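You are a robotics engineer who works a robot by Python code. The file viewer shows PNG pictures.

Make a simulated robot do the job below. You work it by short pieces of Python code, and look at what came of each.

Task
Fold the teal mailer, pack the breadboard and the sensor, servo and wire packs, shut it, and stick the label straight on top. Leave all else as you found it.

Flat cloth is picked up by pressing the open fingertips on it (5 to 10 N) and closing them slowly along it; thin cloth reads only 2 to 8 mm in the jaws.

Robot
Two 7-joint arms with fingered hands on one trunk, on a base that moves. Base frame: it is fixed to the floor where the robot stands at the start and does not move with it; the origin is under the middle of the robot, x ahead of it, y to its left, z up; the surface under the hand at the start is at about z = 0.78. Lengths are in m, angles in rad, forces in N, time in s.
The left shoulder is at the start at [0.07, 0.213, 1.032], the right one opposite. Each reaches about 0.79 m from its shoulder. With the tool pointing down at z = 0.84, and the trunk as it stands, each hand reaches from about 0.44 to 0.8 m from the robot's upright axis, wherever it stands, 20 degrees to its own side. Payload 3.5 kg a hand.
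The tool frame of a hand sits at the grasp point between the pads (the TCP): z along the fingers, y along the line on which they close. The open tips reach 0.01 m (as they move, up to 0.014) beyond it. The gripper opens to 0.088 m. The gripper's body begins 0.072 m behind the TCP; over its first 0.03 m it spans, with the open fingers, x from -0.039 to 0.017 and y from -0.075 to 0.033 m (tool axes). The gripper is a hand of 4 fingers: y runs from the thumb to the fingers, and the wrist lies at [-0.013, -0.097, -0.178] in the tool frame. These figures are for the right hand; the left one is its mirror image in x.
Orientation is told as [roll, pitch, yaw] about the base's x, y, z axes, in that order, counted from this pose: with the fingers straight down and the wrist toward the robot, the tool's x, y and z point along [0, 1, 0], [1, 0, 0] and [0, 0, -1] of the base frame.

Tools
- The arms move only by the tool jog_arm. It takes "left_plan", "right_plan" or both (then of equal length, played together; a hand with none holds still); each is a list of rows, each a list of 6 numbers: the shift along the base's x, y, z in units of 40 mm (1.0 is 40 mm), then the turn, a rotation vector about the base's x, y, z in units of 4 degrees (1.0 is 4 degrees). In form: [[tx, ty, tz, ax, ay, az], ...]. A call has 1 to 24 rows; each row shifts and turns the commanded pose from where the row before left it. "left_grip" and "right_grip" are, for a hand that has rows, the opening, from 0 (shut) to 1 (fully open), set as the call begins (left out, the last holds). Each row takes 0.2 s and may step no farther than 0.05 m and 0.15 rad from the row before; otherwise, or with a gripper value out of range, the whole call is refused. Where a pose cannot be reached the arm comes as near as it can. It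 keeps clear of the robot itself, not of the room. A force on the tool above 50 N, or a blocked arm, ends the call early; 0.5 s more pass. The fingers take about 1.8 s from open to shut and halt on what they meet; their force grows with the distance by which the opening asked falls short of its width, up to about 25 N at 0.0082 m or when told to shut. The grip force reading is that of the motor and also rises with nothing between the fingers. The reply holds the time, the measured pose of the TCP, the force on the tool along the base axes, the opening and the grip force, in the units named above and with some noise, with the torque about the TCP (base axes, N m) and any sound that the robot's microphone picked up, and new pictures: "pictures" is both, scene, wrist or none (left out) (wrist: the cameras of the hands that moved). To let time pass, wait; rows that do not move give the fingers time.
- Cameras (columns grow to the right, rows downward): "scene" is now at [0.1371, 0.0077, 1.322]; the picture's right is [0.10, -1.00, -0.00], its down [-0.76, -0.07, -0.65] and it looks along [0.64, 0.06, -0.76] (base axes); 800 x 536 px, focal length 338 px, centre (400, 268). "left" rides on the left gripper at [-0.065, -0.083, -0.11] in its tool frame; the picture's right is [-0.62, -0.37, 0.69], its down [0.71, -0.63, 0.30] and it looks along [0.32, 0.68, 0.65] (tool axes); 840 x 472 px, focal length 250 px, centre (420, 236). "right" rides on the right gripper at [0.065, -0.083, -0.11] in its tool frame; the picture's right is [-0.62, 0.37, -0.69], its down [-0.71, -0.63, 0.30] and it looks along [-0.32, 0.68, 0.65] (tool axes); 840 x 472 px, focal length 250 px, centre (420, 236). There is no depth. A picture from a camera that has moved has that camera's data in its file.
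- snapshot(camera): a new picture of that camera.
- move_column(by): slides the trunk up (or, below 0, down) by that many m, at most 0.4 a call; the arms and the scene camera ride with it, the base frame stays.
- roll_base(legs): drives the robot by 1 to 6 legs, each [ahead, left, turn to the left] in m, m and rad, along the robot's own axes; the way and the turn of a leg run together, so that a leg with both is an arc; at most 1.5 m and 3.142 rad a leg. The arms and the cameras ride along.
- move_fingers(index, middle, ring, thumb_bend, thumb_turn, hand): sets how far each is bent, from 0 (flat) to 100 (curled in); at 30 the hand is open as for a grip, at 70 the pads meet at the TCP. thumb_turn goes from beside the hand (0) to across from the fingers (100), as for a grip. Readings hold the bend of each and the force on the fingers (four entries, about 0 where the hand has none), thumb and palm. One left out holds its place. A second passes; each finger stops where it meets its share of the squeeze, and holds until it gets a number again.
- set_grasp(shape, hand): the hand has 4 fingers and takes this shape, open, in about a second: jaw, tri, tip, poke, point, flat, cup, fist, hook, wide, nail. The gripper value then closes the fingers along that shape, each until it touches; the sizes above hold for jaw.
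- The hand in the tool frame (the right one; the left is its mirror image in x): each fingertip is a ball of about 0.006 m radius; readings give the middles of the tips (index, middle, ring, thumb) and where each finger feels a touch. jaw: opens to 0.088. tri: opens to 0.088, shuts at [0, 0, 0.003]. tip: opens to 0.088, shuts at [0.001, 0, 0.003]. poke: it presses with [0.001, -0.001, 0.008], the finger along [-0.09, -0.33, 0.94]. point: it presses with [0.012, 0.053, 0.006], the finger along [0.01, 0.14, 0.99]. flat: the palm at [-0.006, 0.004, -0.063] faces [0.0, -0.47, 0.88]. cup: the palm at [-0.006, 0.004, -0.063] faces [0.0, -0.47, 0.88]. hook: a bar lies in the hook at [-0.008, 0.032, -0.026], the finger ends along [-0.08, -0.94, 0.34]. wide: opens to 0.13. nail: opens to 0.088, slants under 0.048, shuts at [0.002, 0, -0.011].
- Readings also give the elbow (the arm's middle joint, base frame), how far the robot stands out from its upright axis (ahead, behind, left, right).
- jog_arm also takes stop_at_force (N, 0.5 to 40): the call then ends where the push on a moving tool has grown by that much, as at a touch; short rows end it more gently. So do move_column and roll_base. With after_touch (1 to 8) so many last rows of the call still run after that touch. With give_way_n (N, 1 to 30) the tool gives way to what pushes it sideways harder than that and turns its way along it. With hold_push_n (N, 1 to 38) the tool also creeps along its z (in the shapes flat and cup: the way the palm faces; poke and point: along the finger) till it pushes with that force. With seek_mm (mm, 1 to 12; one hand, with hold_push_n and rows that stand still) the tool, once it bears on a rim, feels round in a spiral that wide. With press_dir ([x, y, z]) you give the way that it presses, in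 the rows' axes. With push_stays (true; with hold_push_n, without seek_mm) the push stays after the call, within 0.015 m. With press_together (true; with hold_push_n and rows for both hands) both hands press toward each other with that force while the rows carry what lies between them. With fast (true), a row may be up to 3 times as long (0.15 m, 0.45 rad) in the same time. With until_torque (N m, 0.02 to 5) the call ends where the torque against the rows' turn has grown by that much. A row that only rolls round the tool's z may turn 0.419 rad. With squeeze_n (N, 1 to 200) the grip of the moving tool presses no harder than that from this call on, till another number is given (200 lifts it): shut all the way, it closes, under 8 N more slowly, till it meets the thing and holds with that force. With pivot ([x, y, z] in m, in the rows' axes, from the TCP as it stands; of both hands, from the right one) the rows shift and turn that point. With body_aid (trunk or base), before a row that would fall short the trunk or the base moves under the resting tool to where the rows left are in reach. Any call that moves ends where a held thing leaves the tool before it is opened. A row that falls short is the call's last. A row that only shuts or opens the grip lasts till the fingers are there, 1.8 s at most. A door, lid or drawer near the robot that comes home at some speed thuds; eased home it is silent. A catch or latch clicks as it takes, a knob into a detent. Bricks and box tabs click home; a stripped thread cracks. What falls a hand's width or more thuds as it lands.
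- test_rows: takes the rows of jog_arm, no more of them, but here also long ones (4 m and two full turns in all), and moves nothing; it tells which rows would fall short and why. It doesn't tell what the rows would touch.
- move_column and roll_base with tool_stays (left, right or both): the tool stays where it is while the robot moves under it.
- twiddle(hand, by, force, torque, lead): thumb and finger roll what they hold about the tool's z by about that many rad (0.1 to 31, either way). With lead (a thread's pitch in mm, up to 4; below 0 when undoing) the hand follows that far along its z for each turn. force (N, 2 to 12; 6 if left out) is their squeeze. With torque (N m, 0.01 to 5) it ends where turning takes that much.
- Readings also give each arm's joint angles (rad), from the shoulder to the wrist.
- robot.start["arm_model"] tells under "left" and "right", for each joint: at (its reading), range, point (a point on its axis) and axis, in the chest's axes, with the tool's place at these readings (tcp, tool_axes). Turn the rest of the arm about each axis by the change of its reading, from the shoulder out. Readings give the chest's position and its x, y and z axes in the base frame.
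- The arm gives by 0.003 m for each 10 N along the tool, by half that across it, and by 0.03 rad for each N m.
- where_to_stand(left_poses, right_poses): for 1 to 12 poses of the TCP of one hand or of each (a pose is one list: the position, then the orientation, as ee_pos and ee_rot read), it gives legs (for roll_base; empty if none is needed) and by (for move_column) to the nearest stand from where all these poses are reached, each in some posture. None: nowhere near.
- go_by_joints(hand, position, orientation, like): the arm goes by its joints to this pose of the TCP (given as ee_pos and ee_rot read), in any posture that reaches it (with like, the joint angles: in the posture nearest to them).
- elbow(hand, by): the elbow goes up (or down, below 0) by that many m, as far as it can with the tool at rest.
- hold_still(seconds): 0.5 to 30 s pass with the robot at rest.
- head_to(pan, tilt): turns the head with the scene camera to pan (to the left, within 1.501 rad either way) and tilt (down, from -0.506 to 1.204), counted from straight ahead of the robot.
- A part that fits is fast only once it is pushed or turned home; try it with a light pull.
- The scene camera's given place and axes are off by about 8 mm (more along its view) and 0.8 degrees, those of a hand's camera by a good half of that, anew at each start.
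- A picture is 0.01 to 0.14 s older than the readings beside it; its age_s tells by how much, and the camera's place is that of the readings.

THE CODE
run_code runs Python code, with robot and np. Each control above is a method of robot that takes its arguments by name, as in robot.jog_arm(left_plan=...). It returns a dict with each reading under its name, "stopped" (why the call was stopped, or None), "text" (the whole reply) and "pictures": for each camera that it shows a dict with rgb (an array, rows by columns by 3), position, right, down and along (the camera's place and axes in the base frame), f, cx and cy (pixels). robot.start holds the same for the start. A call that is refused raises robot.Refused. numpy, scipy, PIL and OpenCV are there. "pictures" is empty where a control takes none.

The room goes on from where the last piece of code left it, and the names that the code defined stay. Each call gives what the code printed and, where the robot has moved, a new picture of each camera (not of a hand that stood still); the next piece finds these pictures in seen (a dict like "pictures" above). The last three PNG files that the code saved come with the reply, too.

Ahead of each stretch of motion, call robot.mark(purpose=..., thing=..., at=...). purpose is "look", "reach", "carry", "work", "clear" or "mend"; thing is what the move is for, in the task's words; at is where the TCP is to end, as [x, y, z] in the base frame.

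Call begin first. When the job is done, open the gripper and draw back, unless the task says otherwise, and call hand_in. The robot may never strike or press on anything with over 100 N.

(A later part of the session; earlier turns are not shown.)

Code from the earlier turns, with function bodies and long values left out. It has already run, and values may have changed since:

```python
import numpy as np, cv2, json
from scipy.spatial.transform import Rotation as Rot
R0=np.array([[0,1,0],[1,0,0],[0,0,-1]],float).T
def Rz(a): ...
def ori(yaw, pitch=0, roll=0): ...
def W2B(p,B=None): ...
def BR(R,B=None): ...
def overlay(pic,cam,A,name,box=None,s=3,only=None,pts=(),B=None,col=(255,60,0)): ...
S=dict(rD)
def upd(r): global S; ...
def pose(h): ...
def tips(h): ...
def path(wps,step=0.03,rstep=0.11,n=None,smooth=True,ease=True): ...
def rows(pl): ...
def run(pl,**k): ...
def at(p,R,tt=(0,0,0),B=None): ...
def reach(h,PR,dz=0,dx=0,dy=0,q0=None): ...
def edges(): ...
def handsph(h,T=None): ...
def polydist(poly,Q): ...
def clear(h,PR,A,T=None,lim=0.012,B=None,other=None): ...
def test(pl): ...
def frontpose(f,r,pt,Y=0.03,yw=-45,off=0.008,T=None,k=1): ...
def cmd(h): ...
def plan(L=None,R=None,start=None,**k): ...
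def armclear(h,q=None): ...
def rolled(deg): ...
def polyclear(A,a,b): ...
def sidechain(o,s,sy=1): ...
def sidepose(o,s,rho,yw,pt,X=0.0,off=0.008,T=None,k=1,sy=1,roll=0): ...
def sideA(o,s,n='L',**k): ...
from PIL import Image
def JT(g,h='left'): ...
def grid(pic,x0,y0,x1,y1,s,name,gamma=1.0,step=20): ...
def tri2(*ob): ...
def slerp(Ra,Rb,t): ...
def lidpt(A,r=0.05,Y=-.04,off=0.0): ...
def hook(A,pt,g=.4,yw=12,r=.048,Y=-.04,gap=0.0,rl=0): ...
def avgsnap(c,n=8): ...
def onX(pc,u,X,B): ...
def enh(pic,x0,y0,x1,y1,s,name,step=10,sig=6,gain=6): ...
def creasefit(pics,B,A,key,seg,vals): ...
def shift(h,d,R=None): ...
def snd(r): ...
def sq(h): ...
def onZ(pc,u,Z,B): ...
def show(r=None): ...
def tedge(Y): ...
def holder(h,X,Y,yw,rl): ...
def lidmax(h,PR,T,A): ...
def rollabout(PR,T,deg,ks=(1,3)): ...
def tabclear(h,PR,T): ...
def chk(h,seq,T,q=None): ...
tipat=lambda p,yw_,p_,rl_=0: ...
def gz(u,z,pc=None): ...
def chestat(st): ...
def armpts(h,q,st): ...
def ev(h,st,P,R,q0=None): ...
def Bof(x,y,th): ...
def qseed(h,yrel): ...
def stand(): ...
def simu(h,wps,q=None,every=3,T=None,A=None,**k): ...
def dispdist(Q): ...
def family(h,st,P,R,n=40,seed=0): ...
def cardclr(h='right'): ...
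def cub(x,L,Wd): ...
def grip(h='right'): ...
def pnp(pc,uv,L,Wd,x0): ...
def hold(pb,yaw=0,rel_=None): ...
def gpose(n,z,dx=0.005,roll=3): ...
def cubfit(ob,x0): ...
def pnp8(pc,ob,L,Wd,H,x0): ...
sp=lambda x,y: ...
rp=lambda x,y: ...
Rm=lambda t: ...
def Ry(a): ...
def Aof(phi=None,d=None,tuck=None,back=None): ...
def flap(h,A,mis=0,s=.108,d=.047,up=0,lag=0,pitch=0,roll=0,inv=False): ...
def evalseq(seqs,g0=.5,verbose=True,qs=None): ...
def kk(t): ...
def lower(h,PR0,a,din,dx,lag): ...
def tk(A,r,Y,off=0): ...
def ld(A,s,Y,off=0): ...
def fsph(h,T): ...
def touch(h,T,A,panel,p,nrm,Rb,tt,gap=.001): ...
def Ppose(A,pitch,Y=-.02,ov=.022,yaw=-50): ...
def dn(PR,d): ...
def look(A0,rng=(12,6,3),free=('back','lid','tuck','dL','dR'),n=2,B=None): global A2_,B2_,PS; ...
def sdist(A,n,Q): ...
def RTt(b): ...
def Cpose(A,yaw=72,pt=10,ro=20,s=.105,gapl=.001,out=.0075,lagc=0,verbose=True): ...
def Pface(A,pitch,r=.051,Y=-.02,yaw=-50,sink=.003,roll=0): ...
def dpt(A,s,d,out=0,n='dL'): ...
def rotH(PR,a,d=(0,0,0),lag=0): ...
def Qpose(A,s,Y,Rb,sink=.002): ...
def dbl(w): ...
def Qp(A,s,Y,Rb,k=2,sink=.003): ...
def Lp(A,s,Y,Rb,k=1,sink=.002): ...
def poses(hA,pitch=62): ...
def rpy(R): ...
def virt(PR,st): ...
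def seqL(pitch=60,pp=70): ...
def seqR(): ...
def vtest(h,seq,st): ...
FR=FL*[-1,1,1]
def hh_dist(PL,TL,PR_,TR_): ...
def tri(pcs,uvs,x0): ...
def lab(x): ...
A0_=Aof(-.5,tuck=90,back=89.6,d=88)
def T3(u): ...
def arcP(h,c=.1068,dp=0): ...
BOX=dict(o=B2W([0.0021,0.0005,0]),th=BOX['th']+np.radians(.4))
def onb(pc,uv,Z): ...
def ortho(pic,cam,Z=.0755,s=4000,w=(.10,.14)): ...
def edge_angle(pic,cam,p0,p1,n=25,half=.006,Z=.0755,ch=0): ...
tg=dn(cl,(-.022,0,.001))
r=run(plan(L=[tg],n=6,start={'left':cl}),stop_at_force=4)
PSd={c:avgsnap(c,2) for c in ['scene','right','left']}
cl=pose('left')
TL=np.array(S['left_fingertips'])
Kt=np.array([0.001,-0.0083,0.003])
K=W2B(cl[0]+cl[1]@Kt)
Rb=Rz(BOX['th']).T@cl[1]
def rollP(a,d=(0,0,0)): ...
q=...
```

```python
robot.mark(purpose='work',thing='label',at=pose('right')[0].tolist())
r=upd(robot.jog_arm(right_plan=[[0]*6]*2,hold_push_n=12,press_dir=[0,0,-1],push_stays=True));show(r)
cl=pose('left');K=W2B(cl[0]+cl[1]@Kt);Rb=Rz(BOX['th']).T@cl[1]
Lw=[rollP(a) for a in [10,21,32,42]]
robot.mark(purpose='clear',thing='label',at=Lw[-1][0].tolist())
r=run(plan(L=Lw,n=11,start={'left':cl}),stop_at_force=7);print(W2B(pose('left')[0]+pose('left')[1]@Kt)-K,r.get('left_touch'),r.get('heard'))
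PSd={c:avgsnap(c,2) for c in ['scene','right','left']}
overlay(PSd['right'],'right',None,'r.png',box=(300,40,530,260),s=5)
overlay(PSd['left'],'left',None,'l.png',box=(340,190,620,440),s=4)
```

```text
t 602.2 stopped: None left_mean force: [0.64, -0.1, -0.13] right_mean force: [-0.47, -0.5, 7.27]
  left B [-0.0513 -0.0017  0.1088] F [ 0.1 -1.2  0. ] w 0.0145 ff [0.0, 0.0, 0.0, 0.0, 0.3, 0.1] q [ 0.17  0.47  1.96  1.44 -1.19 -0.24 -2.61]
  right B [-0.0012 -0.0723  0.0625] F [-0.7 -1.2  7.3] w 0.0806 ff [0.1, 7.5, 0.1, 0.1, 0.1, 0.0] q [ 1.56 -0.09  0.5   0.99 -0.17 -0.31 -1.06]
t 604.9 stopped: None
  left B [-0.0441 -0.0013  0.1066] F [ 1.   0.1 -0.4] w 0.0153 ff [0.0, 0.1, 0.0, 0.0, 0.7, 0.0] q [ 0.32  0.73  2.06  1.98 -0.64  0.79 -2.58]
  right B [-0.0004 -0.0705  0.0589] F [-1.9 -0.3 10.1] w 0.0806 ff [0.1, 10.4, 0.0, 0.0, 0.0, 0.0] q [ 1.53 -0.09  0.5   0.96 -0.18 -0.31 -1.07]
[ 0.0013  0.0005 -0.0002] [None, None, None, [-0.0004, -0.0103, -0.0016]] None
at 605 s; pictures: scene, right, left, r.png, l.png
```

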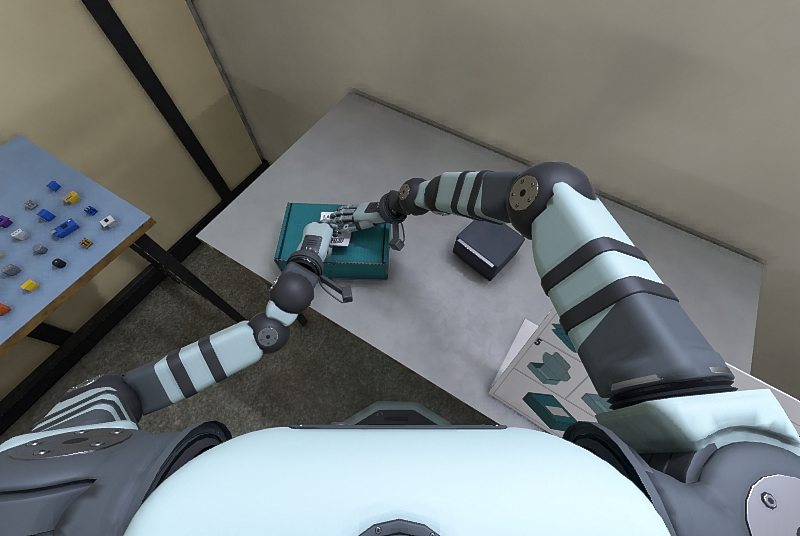

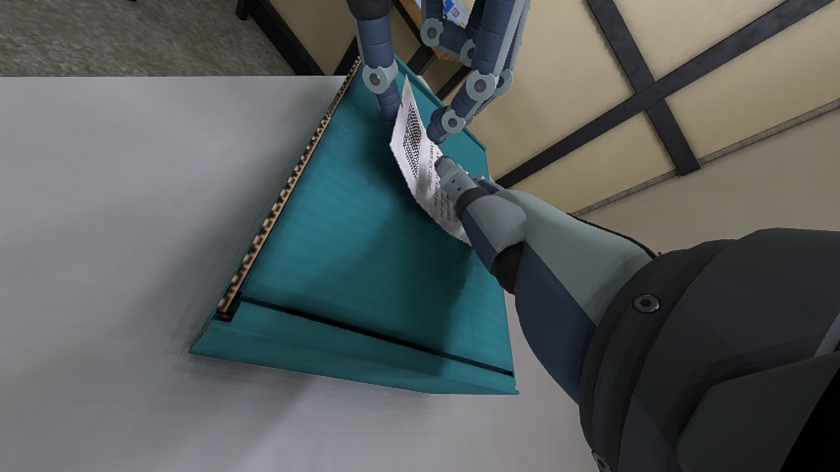

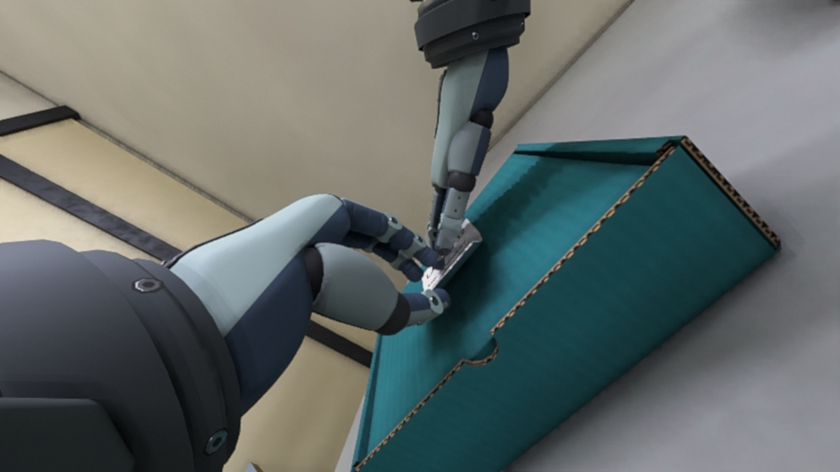

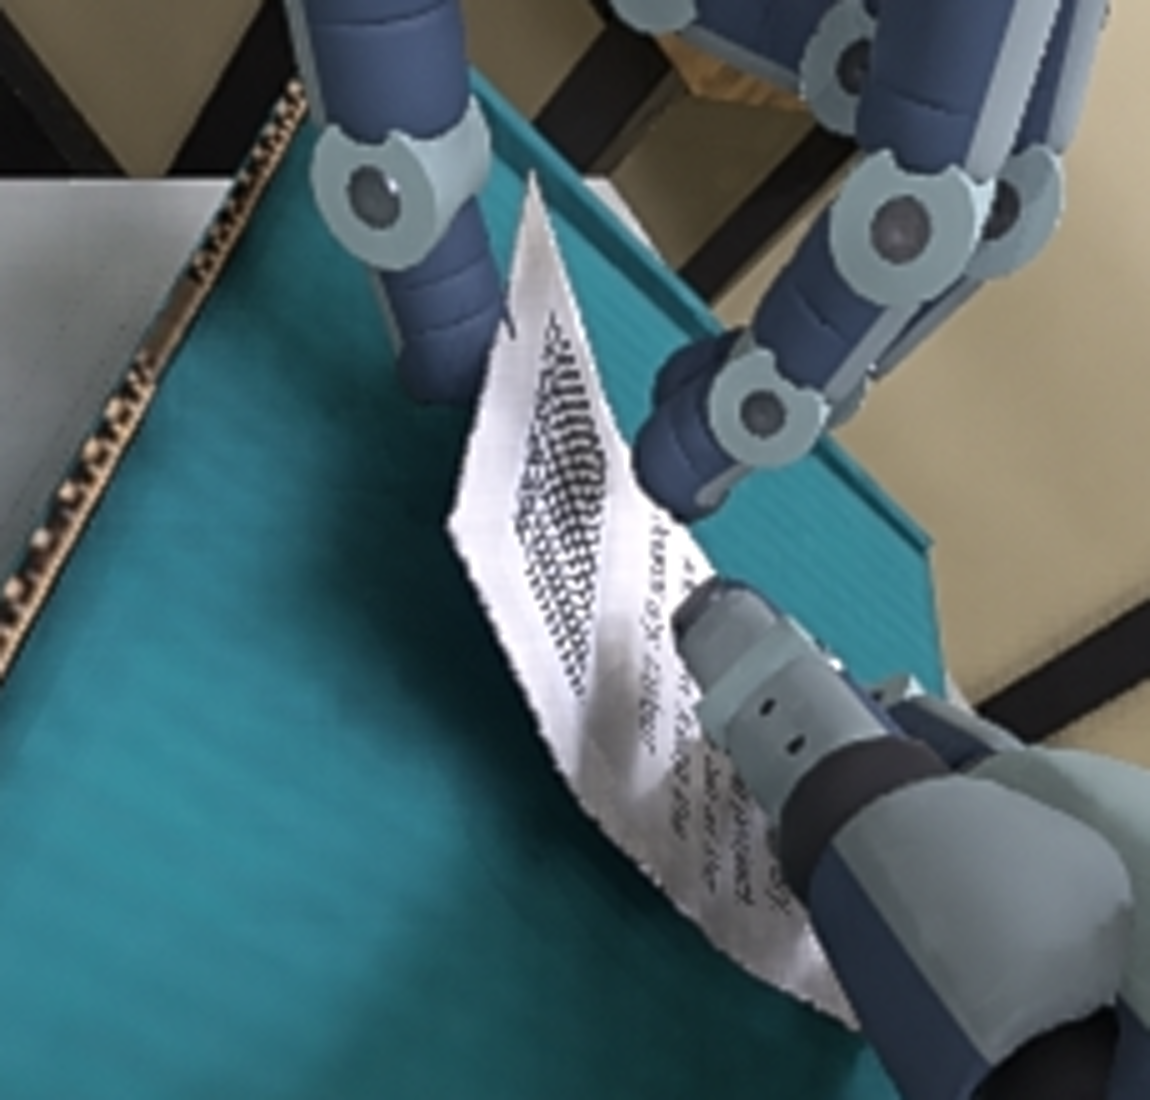

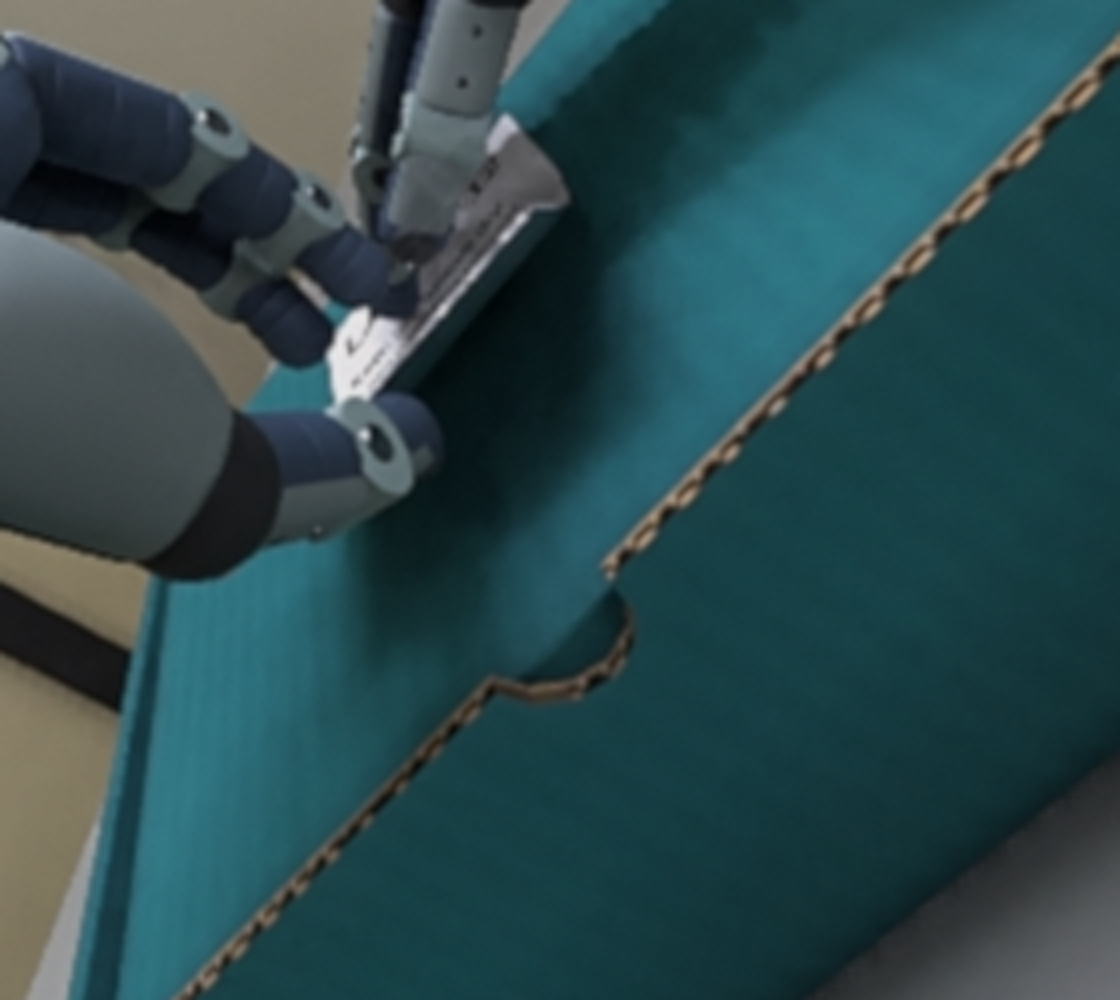

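```python
cl=pose('left');tg=dn(cl,(-.02,0,-.002))
r=run(plan(L=[tg],n=7,start={'left':cl}),stop_at_force=6);print(W2B(pose('left')[0])-W2B(cl[0]),r.get('left_touch'),r.get('heard'))
PSd={c:avgsnap(c,2) for c in ['scene','right','left']}
overlay(PSd['right'],'right',None,'r.png',box=(300,40,530,260),s=5)
overlay(PSd['left'],'left',None,'l.png',box=(340,190,620,440),s=4)
```

```text
t 606.8 stopped: None
  left B [-0.0645 -0.0004  0.1057] F [ 0.6 -0.2  0.3] w 0.0154 ff [0.0, 0.1, 0.0, 0.1, 0.0, 0.0] q [ 0.29  0.75  2.02  2.03 -0.73  0.78 -2.64]
  right B [-0.0005 -0.0704  0.0587] F [-0.7 -1.1 12.9] w 0.0806 ff [0.0, 10.4, 2.7, 0.0, 0.0, 0.0] q [ 1.53 -0.09  0.5   0.96 -0.19 -0.3  -1.08]
[-0.0204  0.0009 -0.0009] None None
at 607 s; pictures: scene, left, r.png, l.png
```

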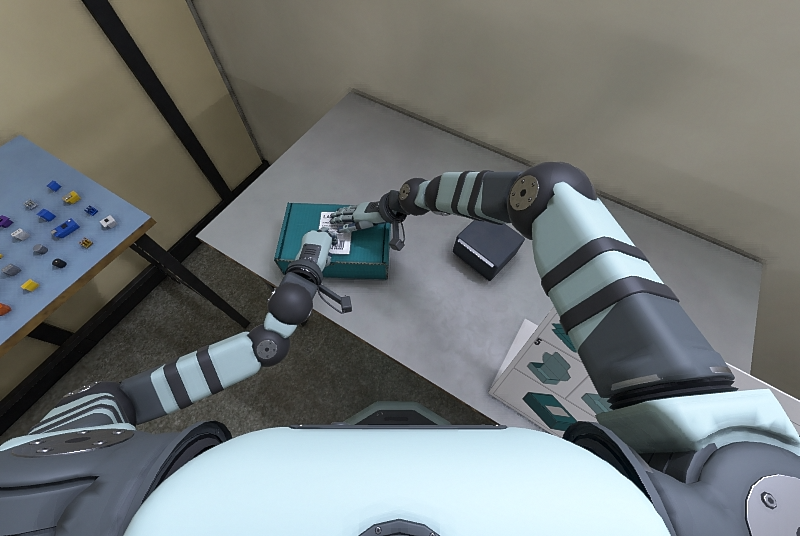

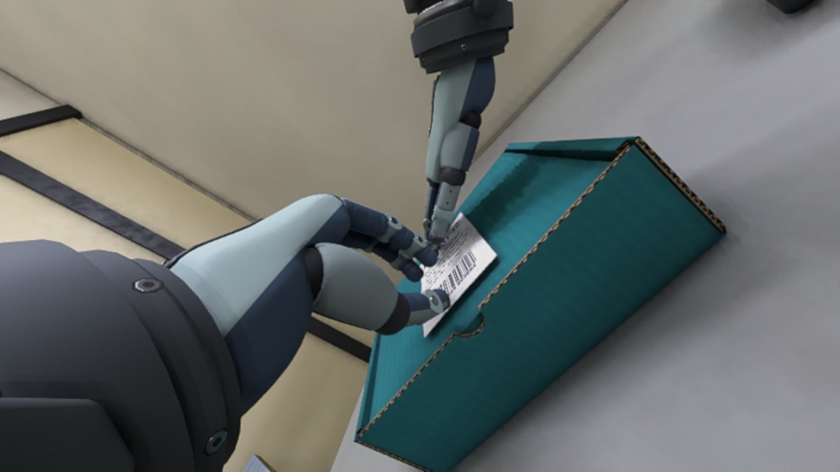

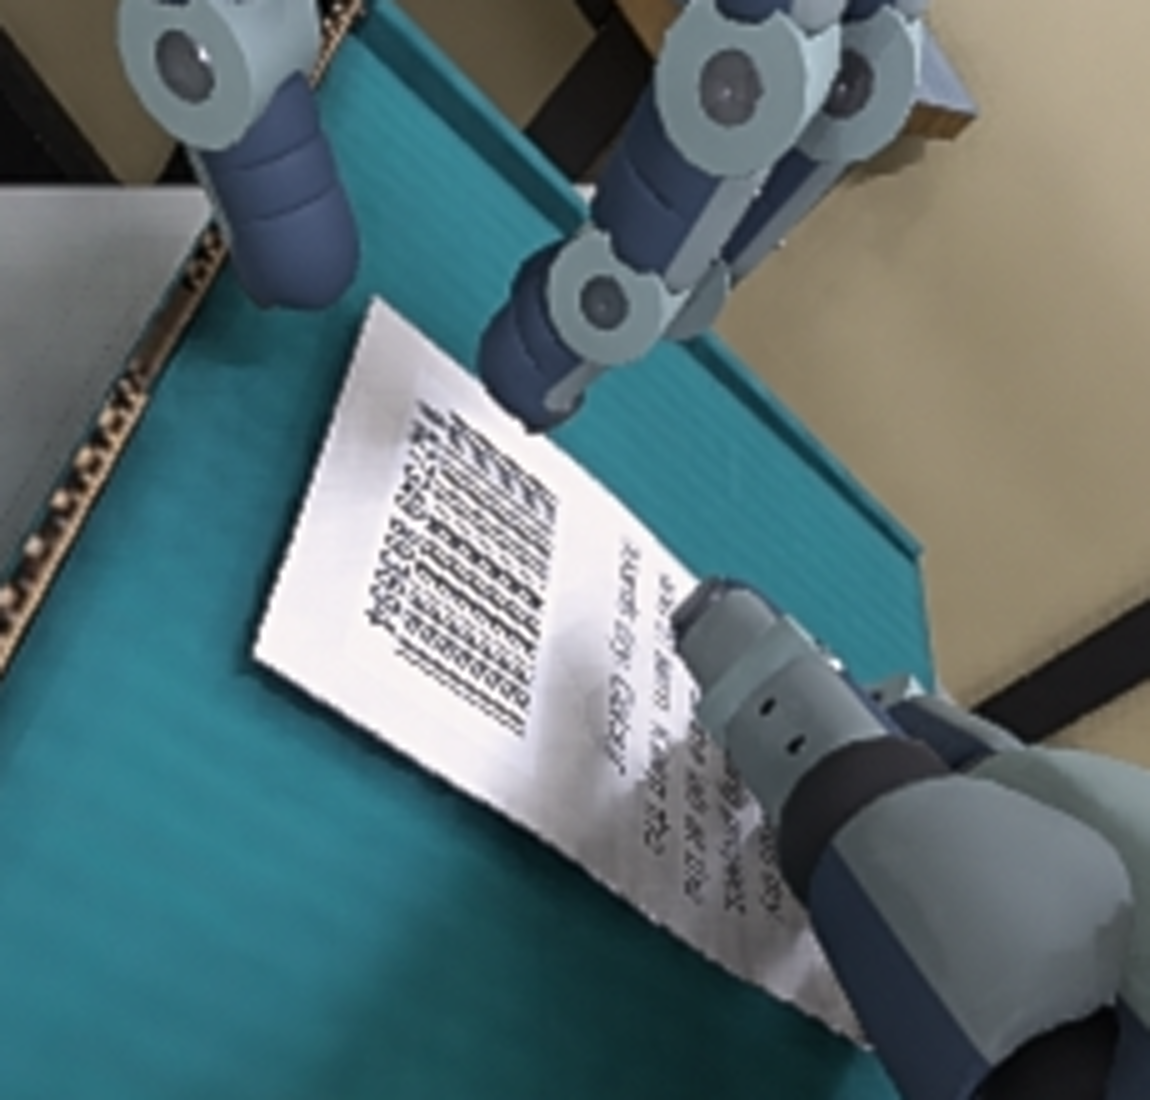

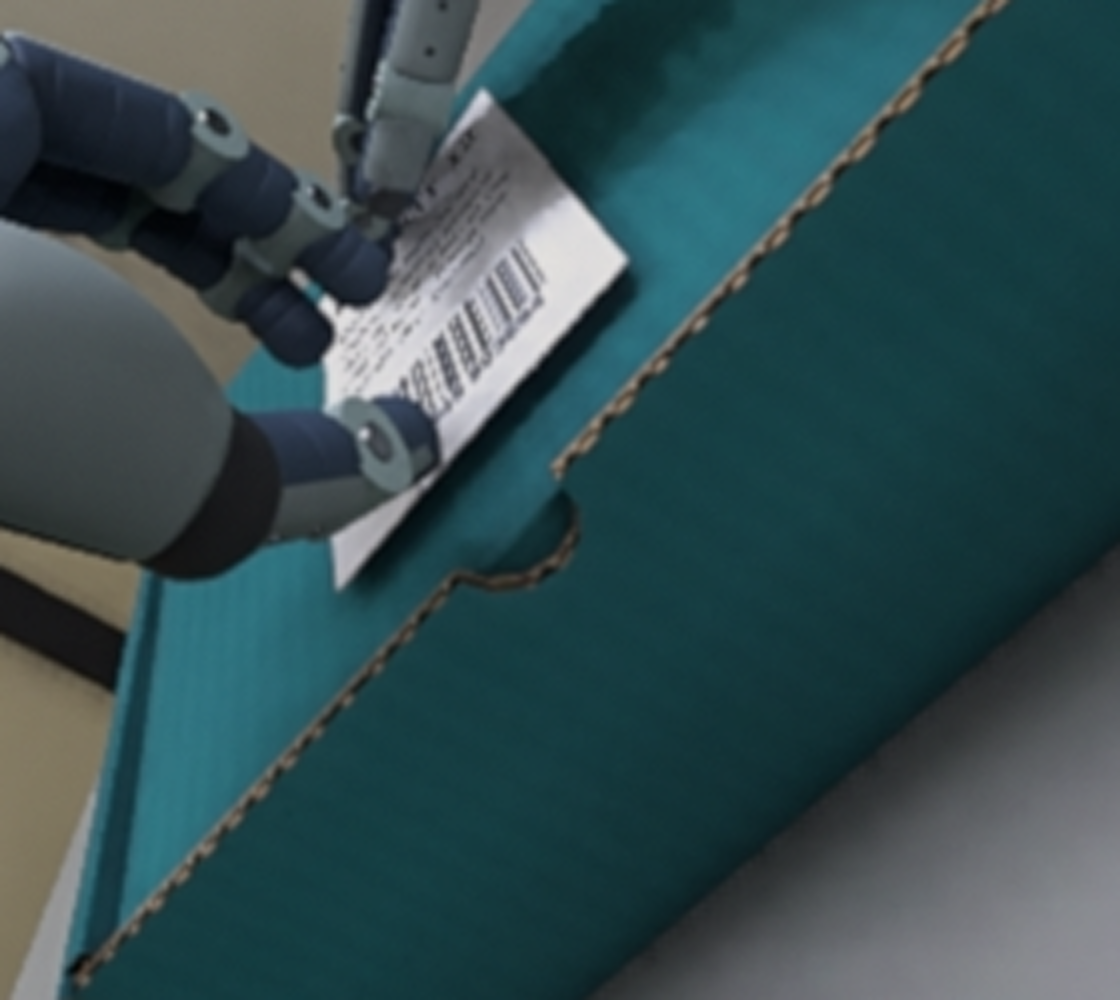

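```python
cl,cr=pose('left'),cmd('right');Rp=ori(68,2,1)
Lw=[dn(cl,(-.025,.012,.008)),(dn(cl,(-.05,.075,.03))[0],BR(ori(-14,28)))]
Rw=[at((.038,.004,.096),ori(69,0,4),FR[1]),at((.015,.003,.101),Rp,FR[1]),at((-.004,.002,.094),Rp,FR[1])]
for a_,b_ in zip(path([cl]+Lw,n=7),path([cr]+Rw,n=7)): print(W2B(b_[0]+FR@b_[1].T)[[1,3]].round(3).tolist(),hh_dist(a_,TL,b_,FR),clear('left',a_,A0_,T=TL))
print(hh_dist(Lw[-1],TL,at((-.045,.02,.075),Rp,FR[1]),FR))
pl=plan(L=Lw,R=Rw,n=7,start={'left':cl,'right':cr})
if test(pl):
    robot.mark(purpose='work',thing='label',at=at((-.004,.002,.074),Rp,FR[1])[0].tolist())
    r=run(pl)
    PSd={c:avgsnap(c,3) for c in ['scene','right','left']}
    Image.fromarray(ortho(PSd['scene'],'scene')).save('s.png');Image.fromarray(ortho(PSd['right'],'right')).save('r.png')
    overlay(PSd['left'],'left',None,'l.png',box=(380,130,640,380),s=4)
```

```text
[[0.04, 0.008, 0.078], [-0.014, -0.017, 0.101]] tip0-tip3 0.028 
[[0.04, 0.007, 0.084], [-0.014, -0.017, 0.107]] tip0-tip3 0.035 
[[0.039, 0.006, 0.094], [-0.014, -0.018, 0.119]] tip0-tip3 0.050 
[[0.037, 0.003, 0.097], [-0.016, -0.02, 0.122]] tip0-tip3 0.062 
[[0.025, 0.003, 0.1], [-0.029, -0.02, 0.123]] tip0-tip3 0.065 
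[[0.012, 0.003, 0.101], [-0.043, -0.019, 0.123]] tip0-tip3 0.069 
[[0.001, 0.002, 0.097], [-0.054, -0.02, 0.119]] tip0-tip3 0.080 
[[-0.004, 0.002, 0.094], [-0.059, -0.02, 0.117]] tip0-tip3 0.086 
tip0-tip3 0.067
7 rows: ok
t 608.7 stopped: None
  left B [-0.1154  0.0732  0.1344] F [ 0.   0.1 -0.1] w 0.0154 ff [0.0, 0.1, 0.0, 0.1, 0.0, 0.0] q [ 0.26  1.27  2.03  2.24 -0.43  0.57 -2.18]
  right B [-0.0468 -0.0795  0.0687] F [ 0.3  0.9 -0.2] w 0.0806 ff [0.1, 0.0, 0.1, 0.0, 0.0, 0.0] q [ 1.72 -0.1   0.48  1.33 -0.1  -0.08 -1.02]
at 609 s; pictures: scene, right, left, s.png, r.png, l.png
```

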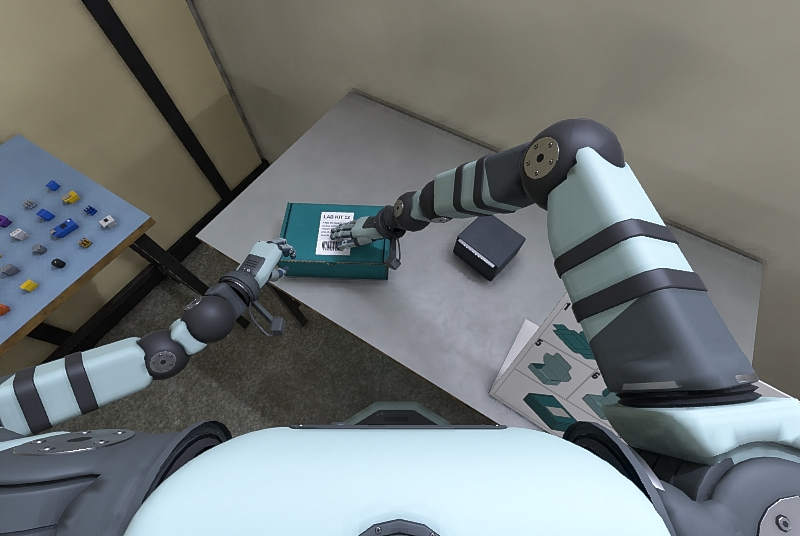

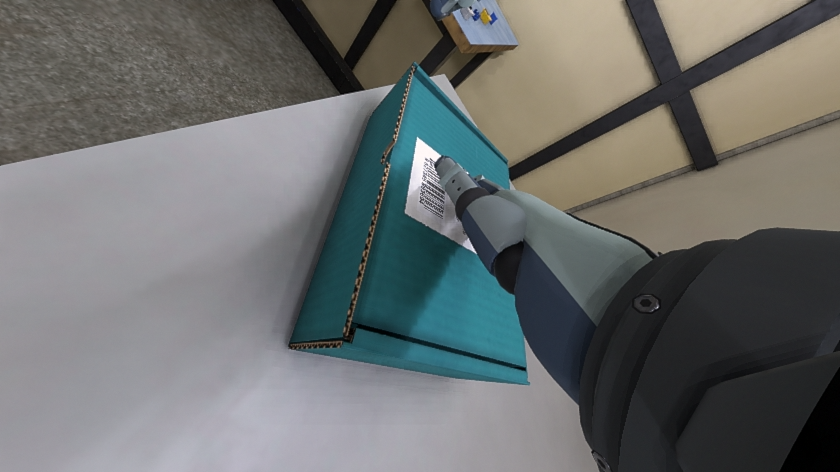

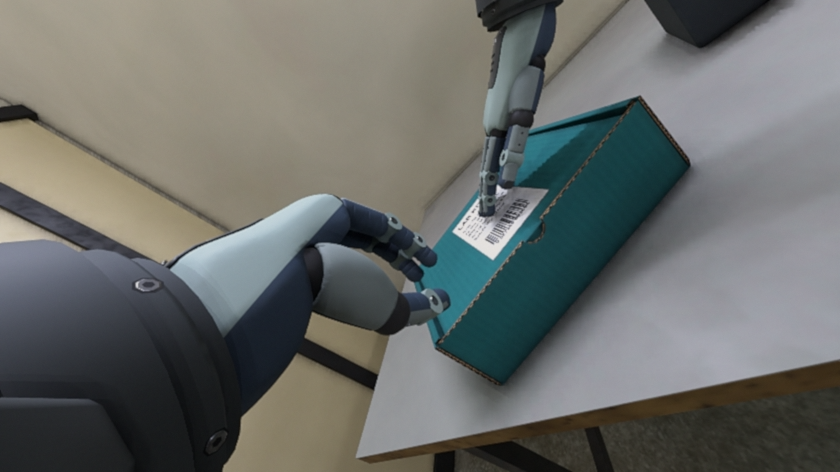

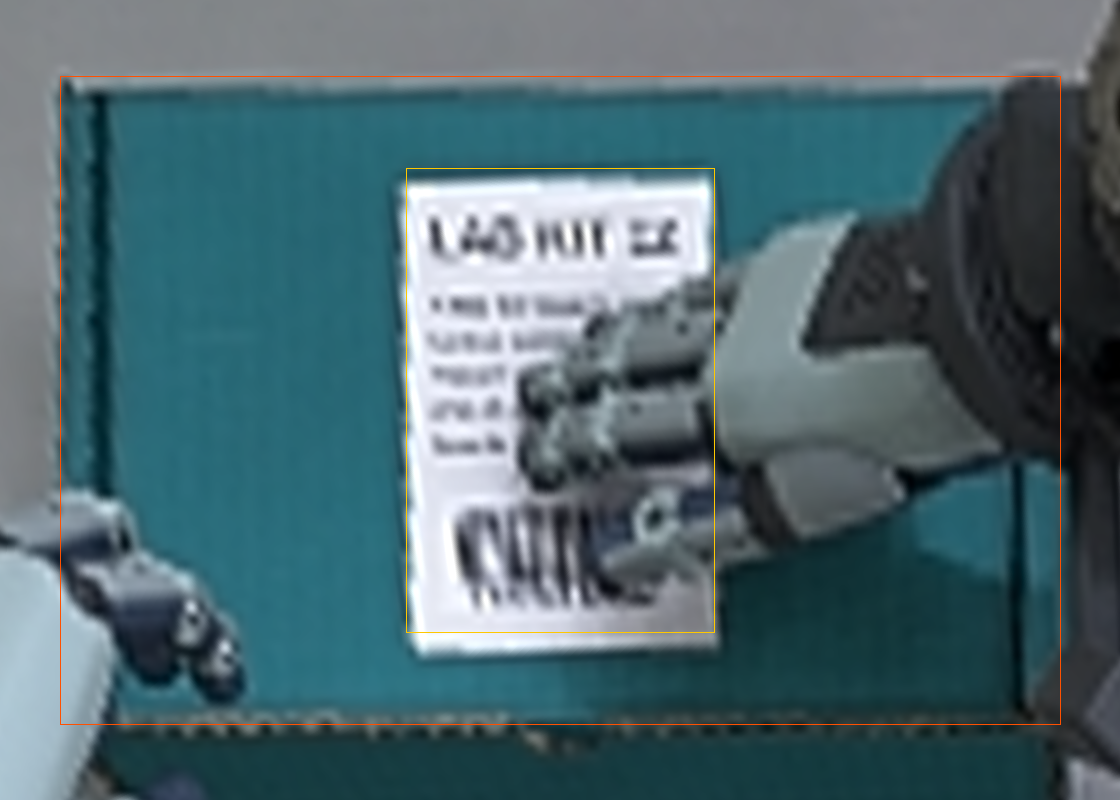

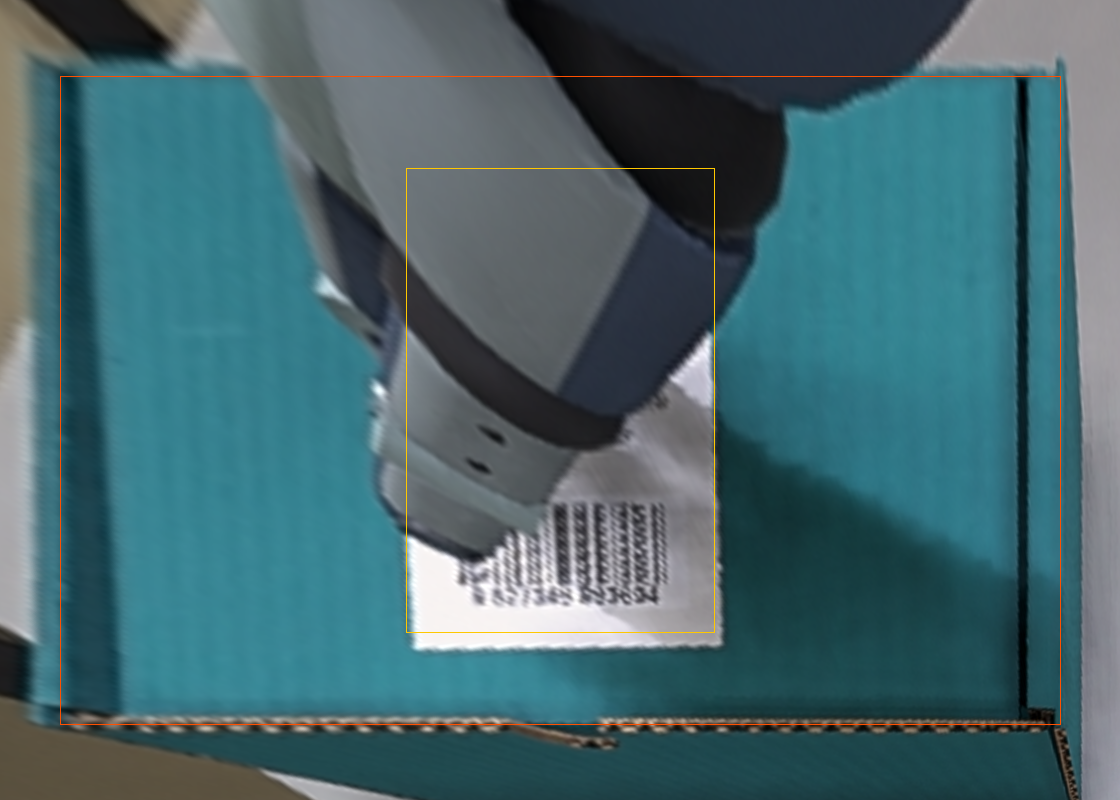

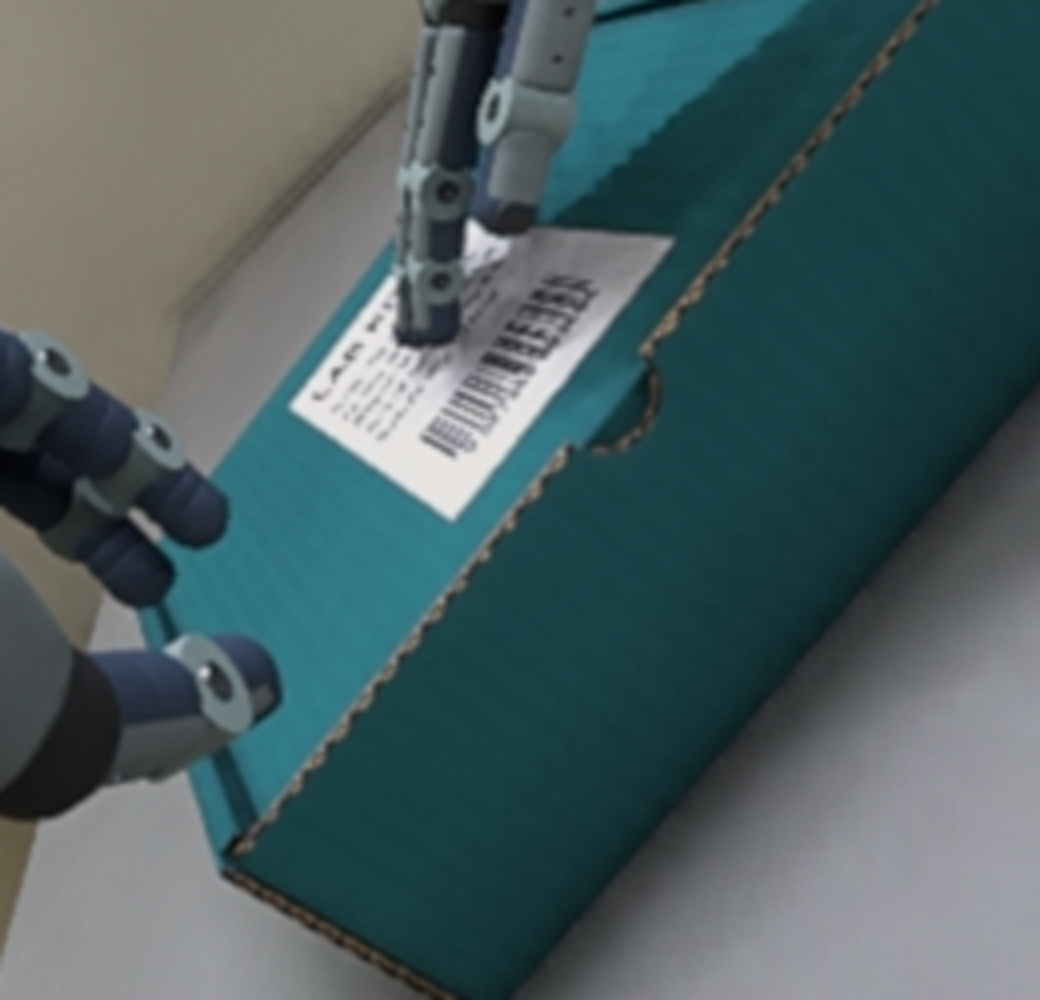

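```python
cr=pose('right')
r=run(plan(R=[dn(cr,(0,0,-.032))],n=7,start={'right':cr}),stop_at_force=12);print(W2B(tips('right')).round(4))
r=upd(robot.hold_still(seconds=.6));print(r.get('right_mean force'),r['right_finger forces'])
cr=cmd('right')
Rw=[at((-.004,.003,.092),Rp,FR[1]),at((-.022,.002,.096),Rp,FR[1]),at((-.042,.001,.090),Rp,FR[1])]
robot.mark(purpose='work',thing='label',at=at((-.042,.001,.072),Rp,FR[1])[0].tolist())
r=run(plan(R=Rw,n=6,start={'right':cr}))
cr=pose('right')
r=run(plan(R=[dn(cr,(0,0,-.030))],n=7,start={'right':cr}),stop_at_force=12);print(W2B(tips('right')).round(4),r.get('heard'))
r=upd(robot.hold_still(seconds=.6));print(r.get('right_mean force'),r['right_finger forces'])
PSd={c:avgsnap(c,2) for c in ['scene','left']}
overlay(PSd['left'],'left',None,'l.png',box=(400,80,700,390),s=3.5)
```

```text
t 610.4 stopped: stopped in row 6 (right hand): the force on the tool changed by as much as was asked; the commanded pose now lies on the row's line, as far along as the tool got
  left B [-0.1154  0.0752  0.1345] F [ 0.  -0.4  0.3] w 0.0154 ff [0.0, 0.1, 0.0, 0.0, 0.1, 0.1] q [ 0.26  1.28  2.03  2.24 -0.43  0.56 -2.17]
  right B [-0.0449 -0.0762  0.0605] F [ 0.  -0.6  4.1] w 0.0806 ff [0.0, 4.1, 0.4, 0.0, 0.0, 0.0] q [ 1.68 -0.09  0.47  1.31 -0.13 -0.05 -1.04]
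[[-0.0225  0.0014  0.0836]
 [-0.0021  0.0038  0.0797]
 [ 0.0125 -0.0111  0.0828]
 [-0.0579 -0.0203  0.1024]]
[-0.1, 0.03, 5.75] [0.0, 5.2, 1.0, 0.1, 0.1, 0.0]
t 612.7 stopped: None
  left B [-0.1151  0.0751  0.1342] F [-0.3  0.3 -0.5] w 0.0154 ff [0.0, 0.1, 0.0, 0.1, 0.0, 0.0] q [ 0.26  1.28  2.03  2.24 -0.43  0.57 -2.18]
  right B [-0.0833 -0.0801  0.0687] F [-0.8 -0.4  0. ] w 0.0806 ff [0.0, 0.0, 0.1, 0.1, 0.1, 0.0] q [ 1.76 -0.09  0.47  1.52 -0.13  0.08 -1.04]
t 614.4 stopped: stopped in row 6 (right hand): the force on the tool changed by as much as was asked; the commanded pose now lies on the row's line, as far along as the tool got
  left B [-0.1154  0.075   0.1346] F [ 0.9 -0.4  0. ] w 0.0154 ff [0.1, 0.1, 0.1, 0.0, 0.0, 0.0] q [ 0.26  1.28  2.03  2.24 -0.43  0.56 -2.17]
  right B [-0.0831 -0.0767  0.0562] F [-0.2  1.   5.7] w 0.0806 ff [0.0, 4.2, 1.2, 0.0, 0.0, 0.1] q [ 1.71 -0.08  0.46  1.49 -0.17  0.11 -1.07]
[[-0.0621  0.0004  0.0806]
 [-0.0408  0.0027  0.0784]
 [-0.0274 -0.0125  0.08  ]
 [-0.0971 -0.022   0.0992]] None
[-0.15, -1.01, 7.18] [0.3, 6.5, 0.9, 0.0, 0.1, 0.0]
at 615 s; pictures: scene, right, l.png
```

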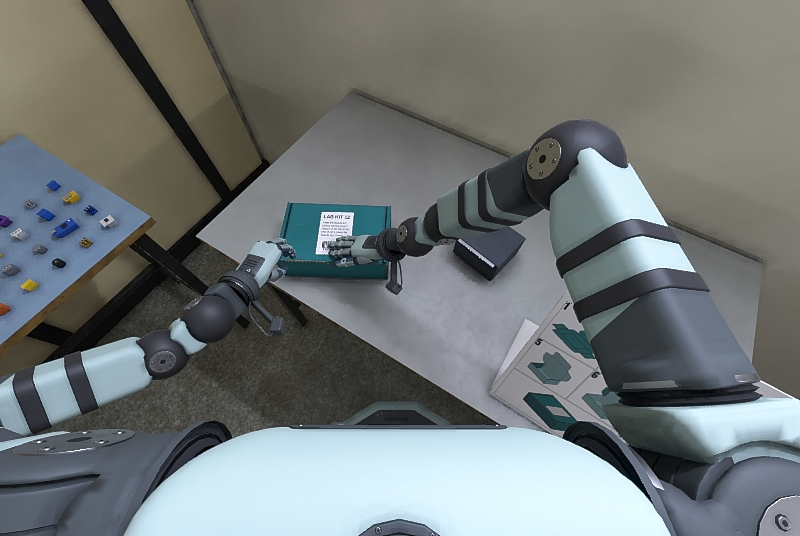

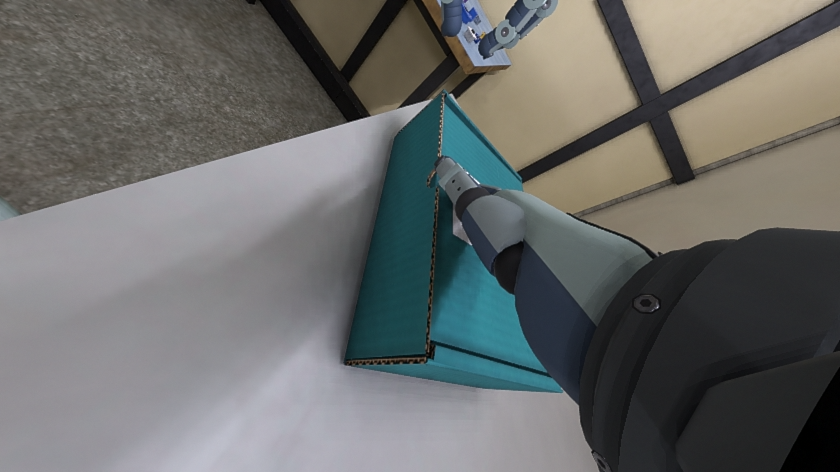

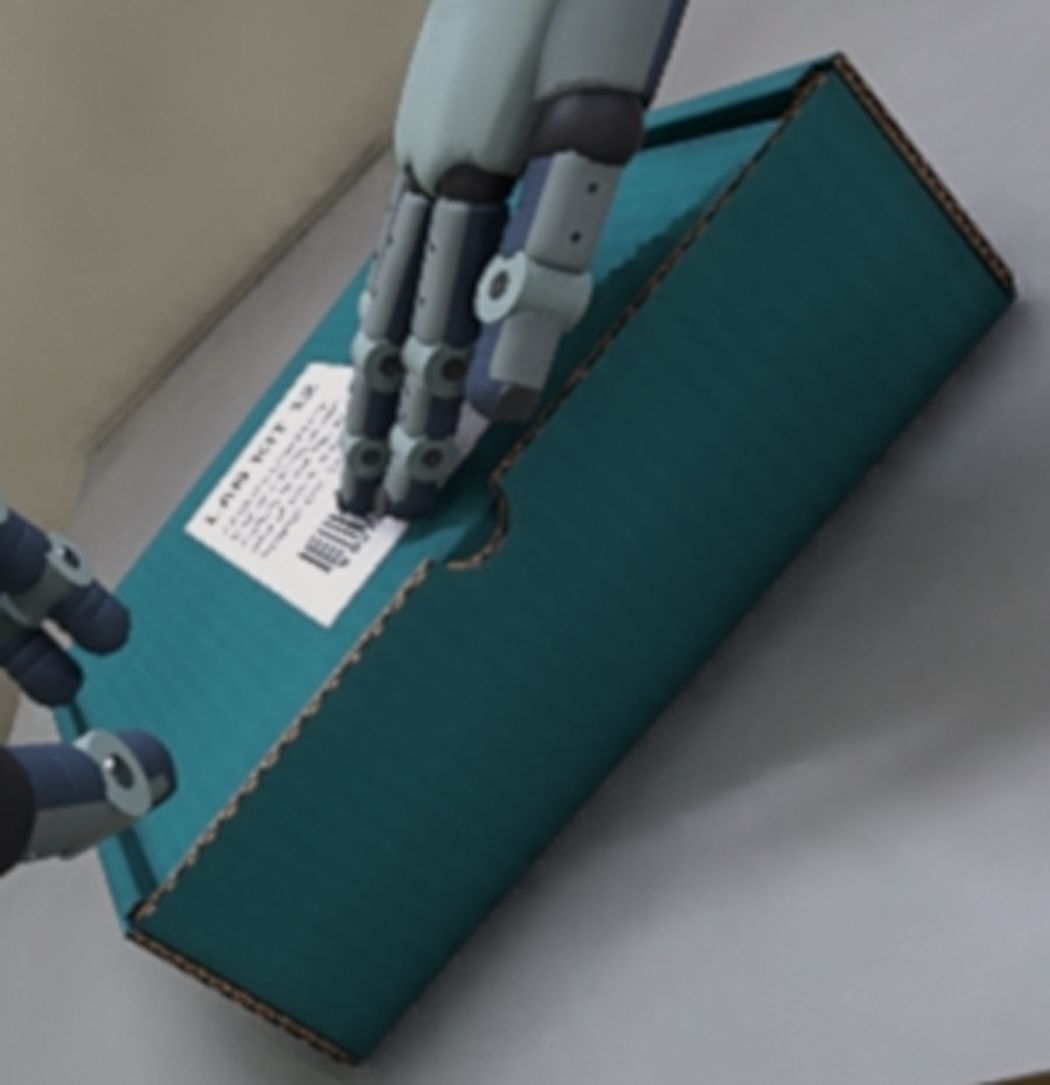

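```python
cr,cl=cmd('right'),pose('left');print(W2B(cr[0]+cr[1]@FR[1]))
def tipP(x,y,z): return at((x,y,z),Rp,FR[1])
pts=[(-.044,.026,.0705),(.036,.028,.0735),(.036,-.020,.0735),(-.044,-.020,.0705)]
seq=[cr];prev=W2B(cr[0]+cr[1]@FR[1])
for x,y,z in pts:
    D=np.array([x-prev[0],y-prev[1]]);k=2 if np.linalg.norm(D)<.06 else 3
    seq.append(tipP(prev[0],prev[1],.088))
    for i in range(1,k+1): seq.append(tipP(prev[0]+D[0]*i/k,prev[1]+D[1]*i/k,.095 if i<k else .089))
    seq+=[tipP(x,y,.079),tipP(x,y,z),tipP(x,y,z)];prev=np.array([x,y,z])
Rrows=rows(seq);n=len(Rrows);print(n)
Lend=at((-.165,.125,.20),ori(-25,18))
Lrows=rows(path([cl,Lend],n=9))+[[0]*6]*(n-9)
print([reach('right',s)[0] for s in seq[::3]],reach('left',Lend)[0],min(hh_dist(cl,TL,s,FR).split()[-1] for s in seq))
h1=13
ok=test({'right_plan':Rrows[:h1],'left_plan':Lrows[:h1]}) and test({'right_plan':Rrows})
print(np.round(np.abs(np.array(Rrows)[:,:3]).max(0)*.04,3))
```

```text
[-0.042   0.001   0.0746]
26
['0.50', '0.49', '0.49', '0.46', '0.39', '0.46', '0.48', '0.49', '0.50'] 0.13 0.055
13 rows: ok
26 rows: ok
[0.024 0.022 0.018]
at 615 s; pictures: scene
```

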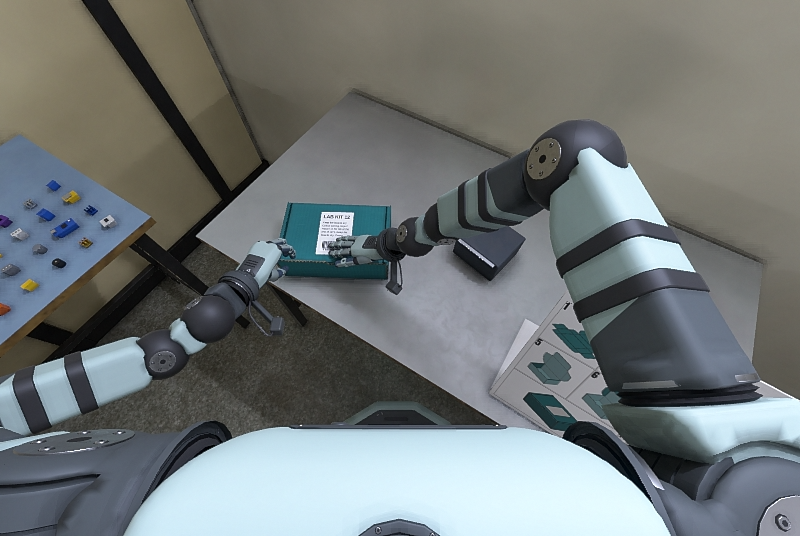

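```python
robot.mark(purpose='work',thing='label',at=seq[-1][0].tolist())
r=run({'right_plan':Rrows[:h1],'left_plan':Lrows[:h1]},left_grip=1.0,squeeze_n=200);print(W2B(tips('right')).round(4))
if not r['stopped']:
    r=run({'right_plan':Rrows[h1:]});print(W2B(tips('right')).round(4),r.get('heard'))
```

```text
t 618.1 stopped: None
  left B [-0.1658  0.1245  0.2005] F [-0.8 -1.   0.1] w 0.0878 ff [0.0, 0.0, 0.0, 0.1, 0.0, 0.1] q [ 0.44  1.76  2.12  2.39  0.03  0.27 -1.72]
  right B [-0.0033 -0.0513  0.0586] F [-2.  -2.7  9.2] w 0.0 ff [0.6, 5.9, 2.0, 0.0, 0.1, 0.0] q [ 1.57 -0.18  0.45  0.98 -0.14 -0.23 -1.  ]
[[ 0.0173  0.0268  0.0826]
 [ 0.0395  0.0301  0.0817]
 [ 0.0526  0.0144  0.0824]
 [-0.017   0.0041  0.1007]]
t 621.2 stopped: None
  left B [-0.1657  0.1244  0.2005] F [ 0.5 -0.9  0.2] w 0.0878 ff [0.1, 0.1, 0.1, 0.0, 0.0, 0.1] q [ 0.41  1.76  2.14  2.38  0.02  0.26 -1.73]
  right B [-0.0857 -0.1001  0.0549] F [-1.8 -3.5 10.1] w 0.0 ff [0.9, 6.2, 2.9, 0.0, 0.0, 0.0] q [ 1.72 -0.05  0.42  1.53 -0.2   0.11 -1.1 ]
[[-0.0657 -0.0218  0.079 ]
 [-0.0426 -0.0178  0.079 ]
 [-0.0296 -0.033   0.0796]
 [-0.0999 -0.0446  0.0969]] None
at 621 s; pictures: scene, right, left
```

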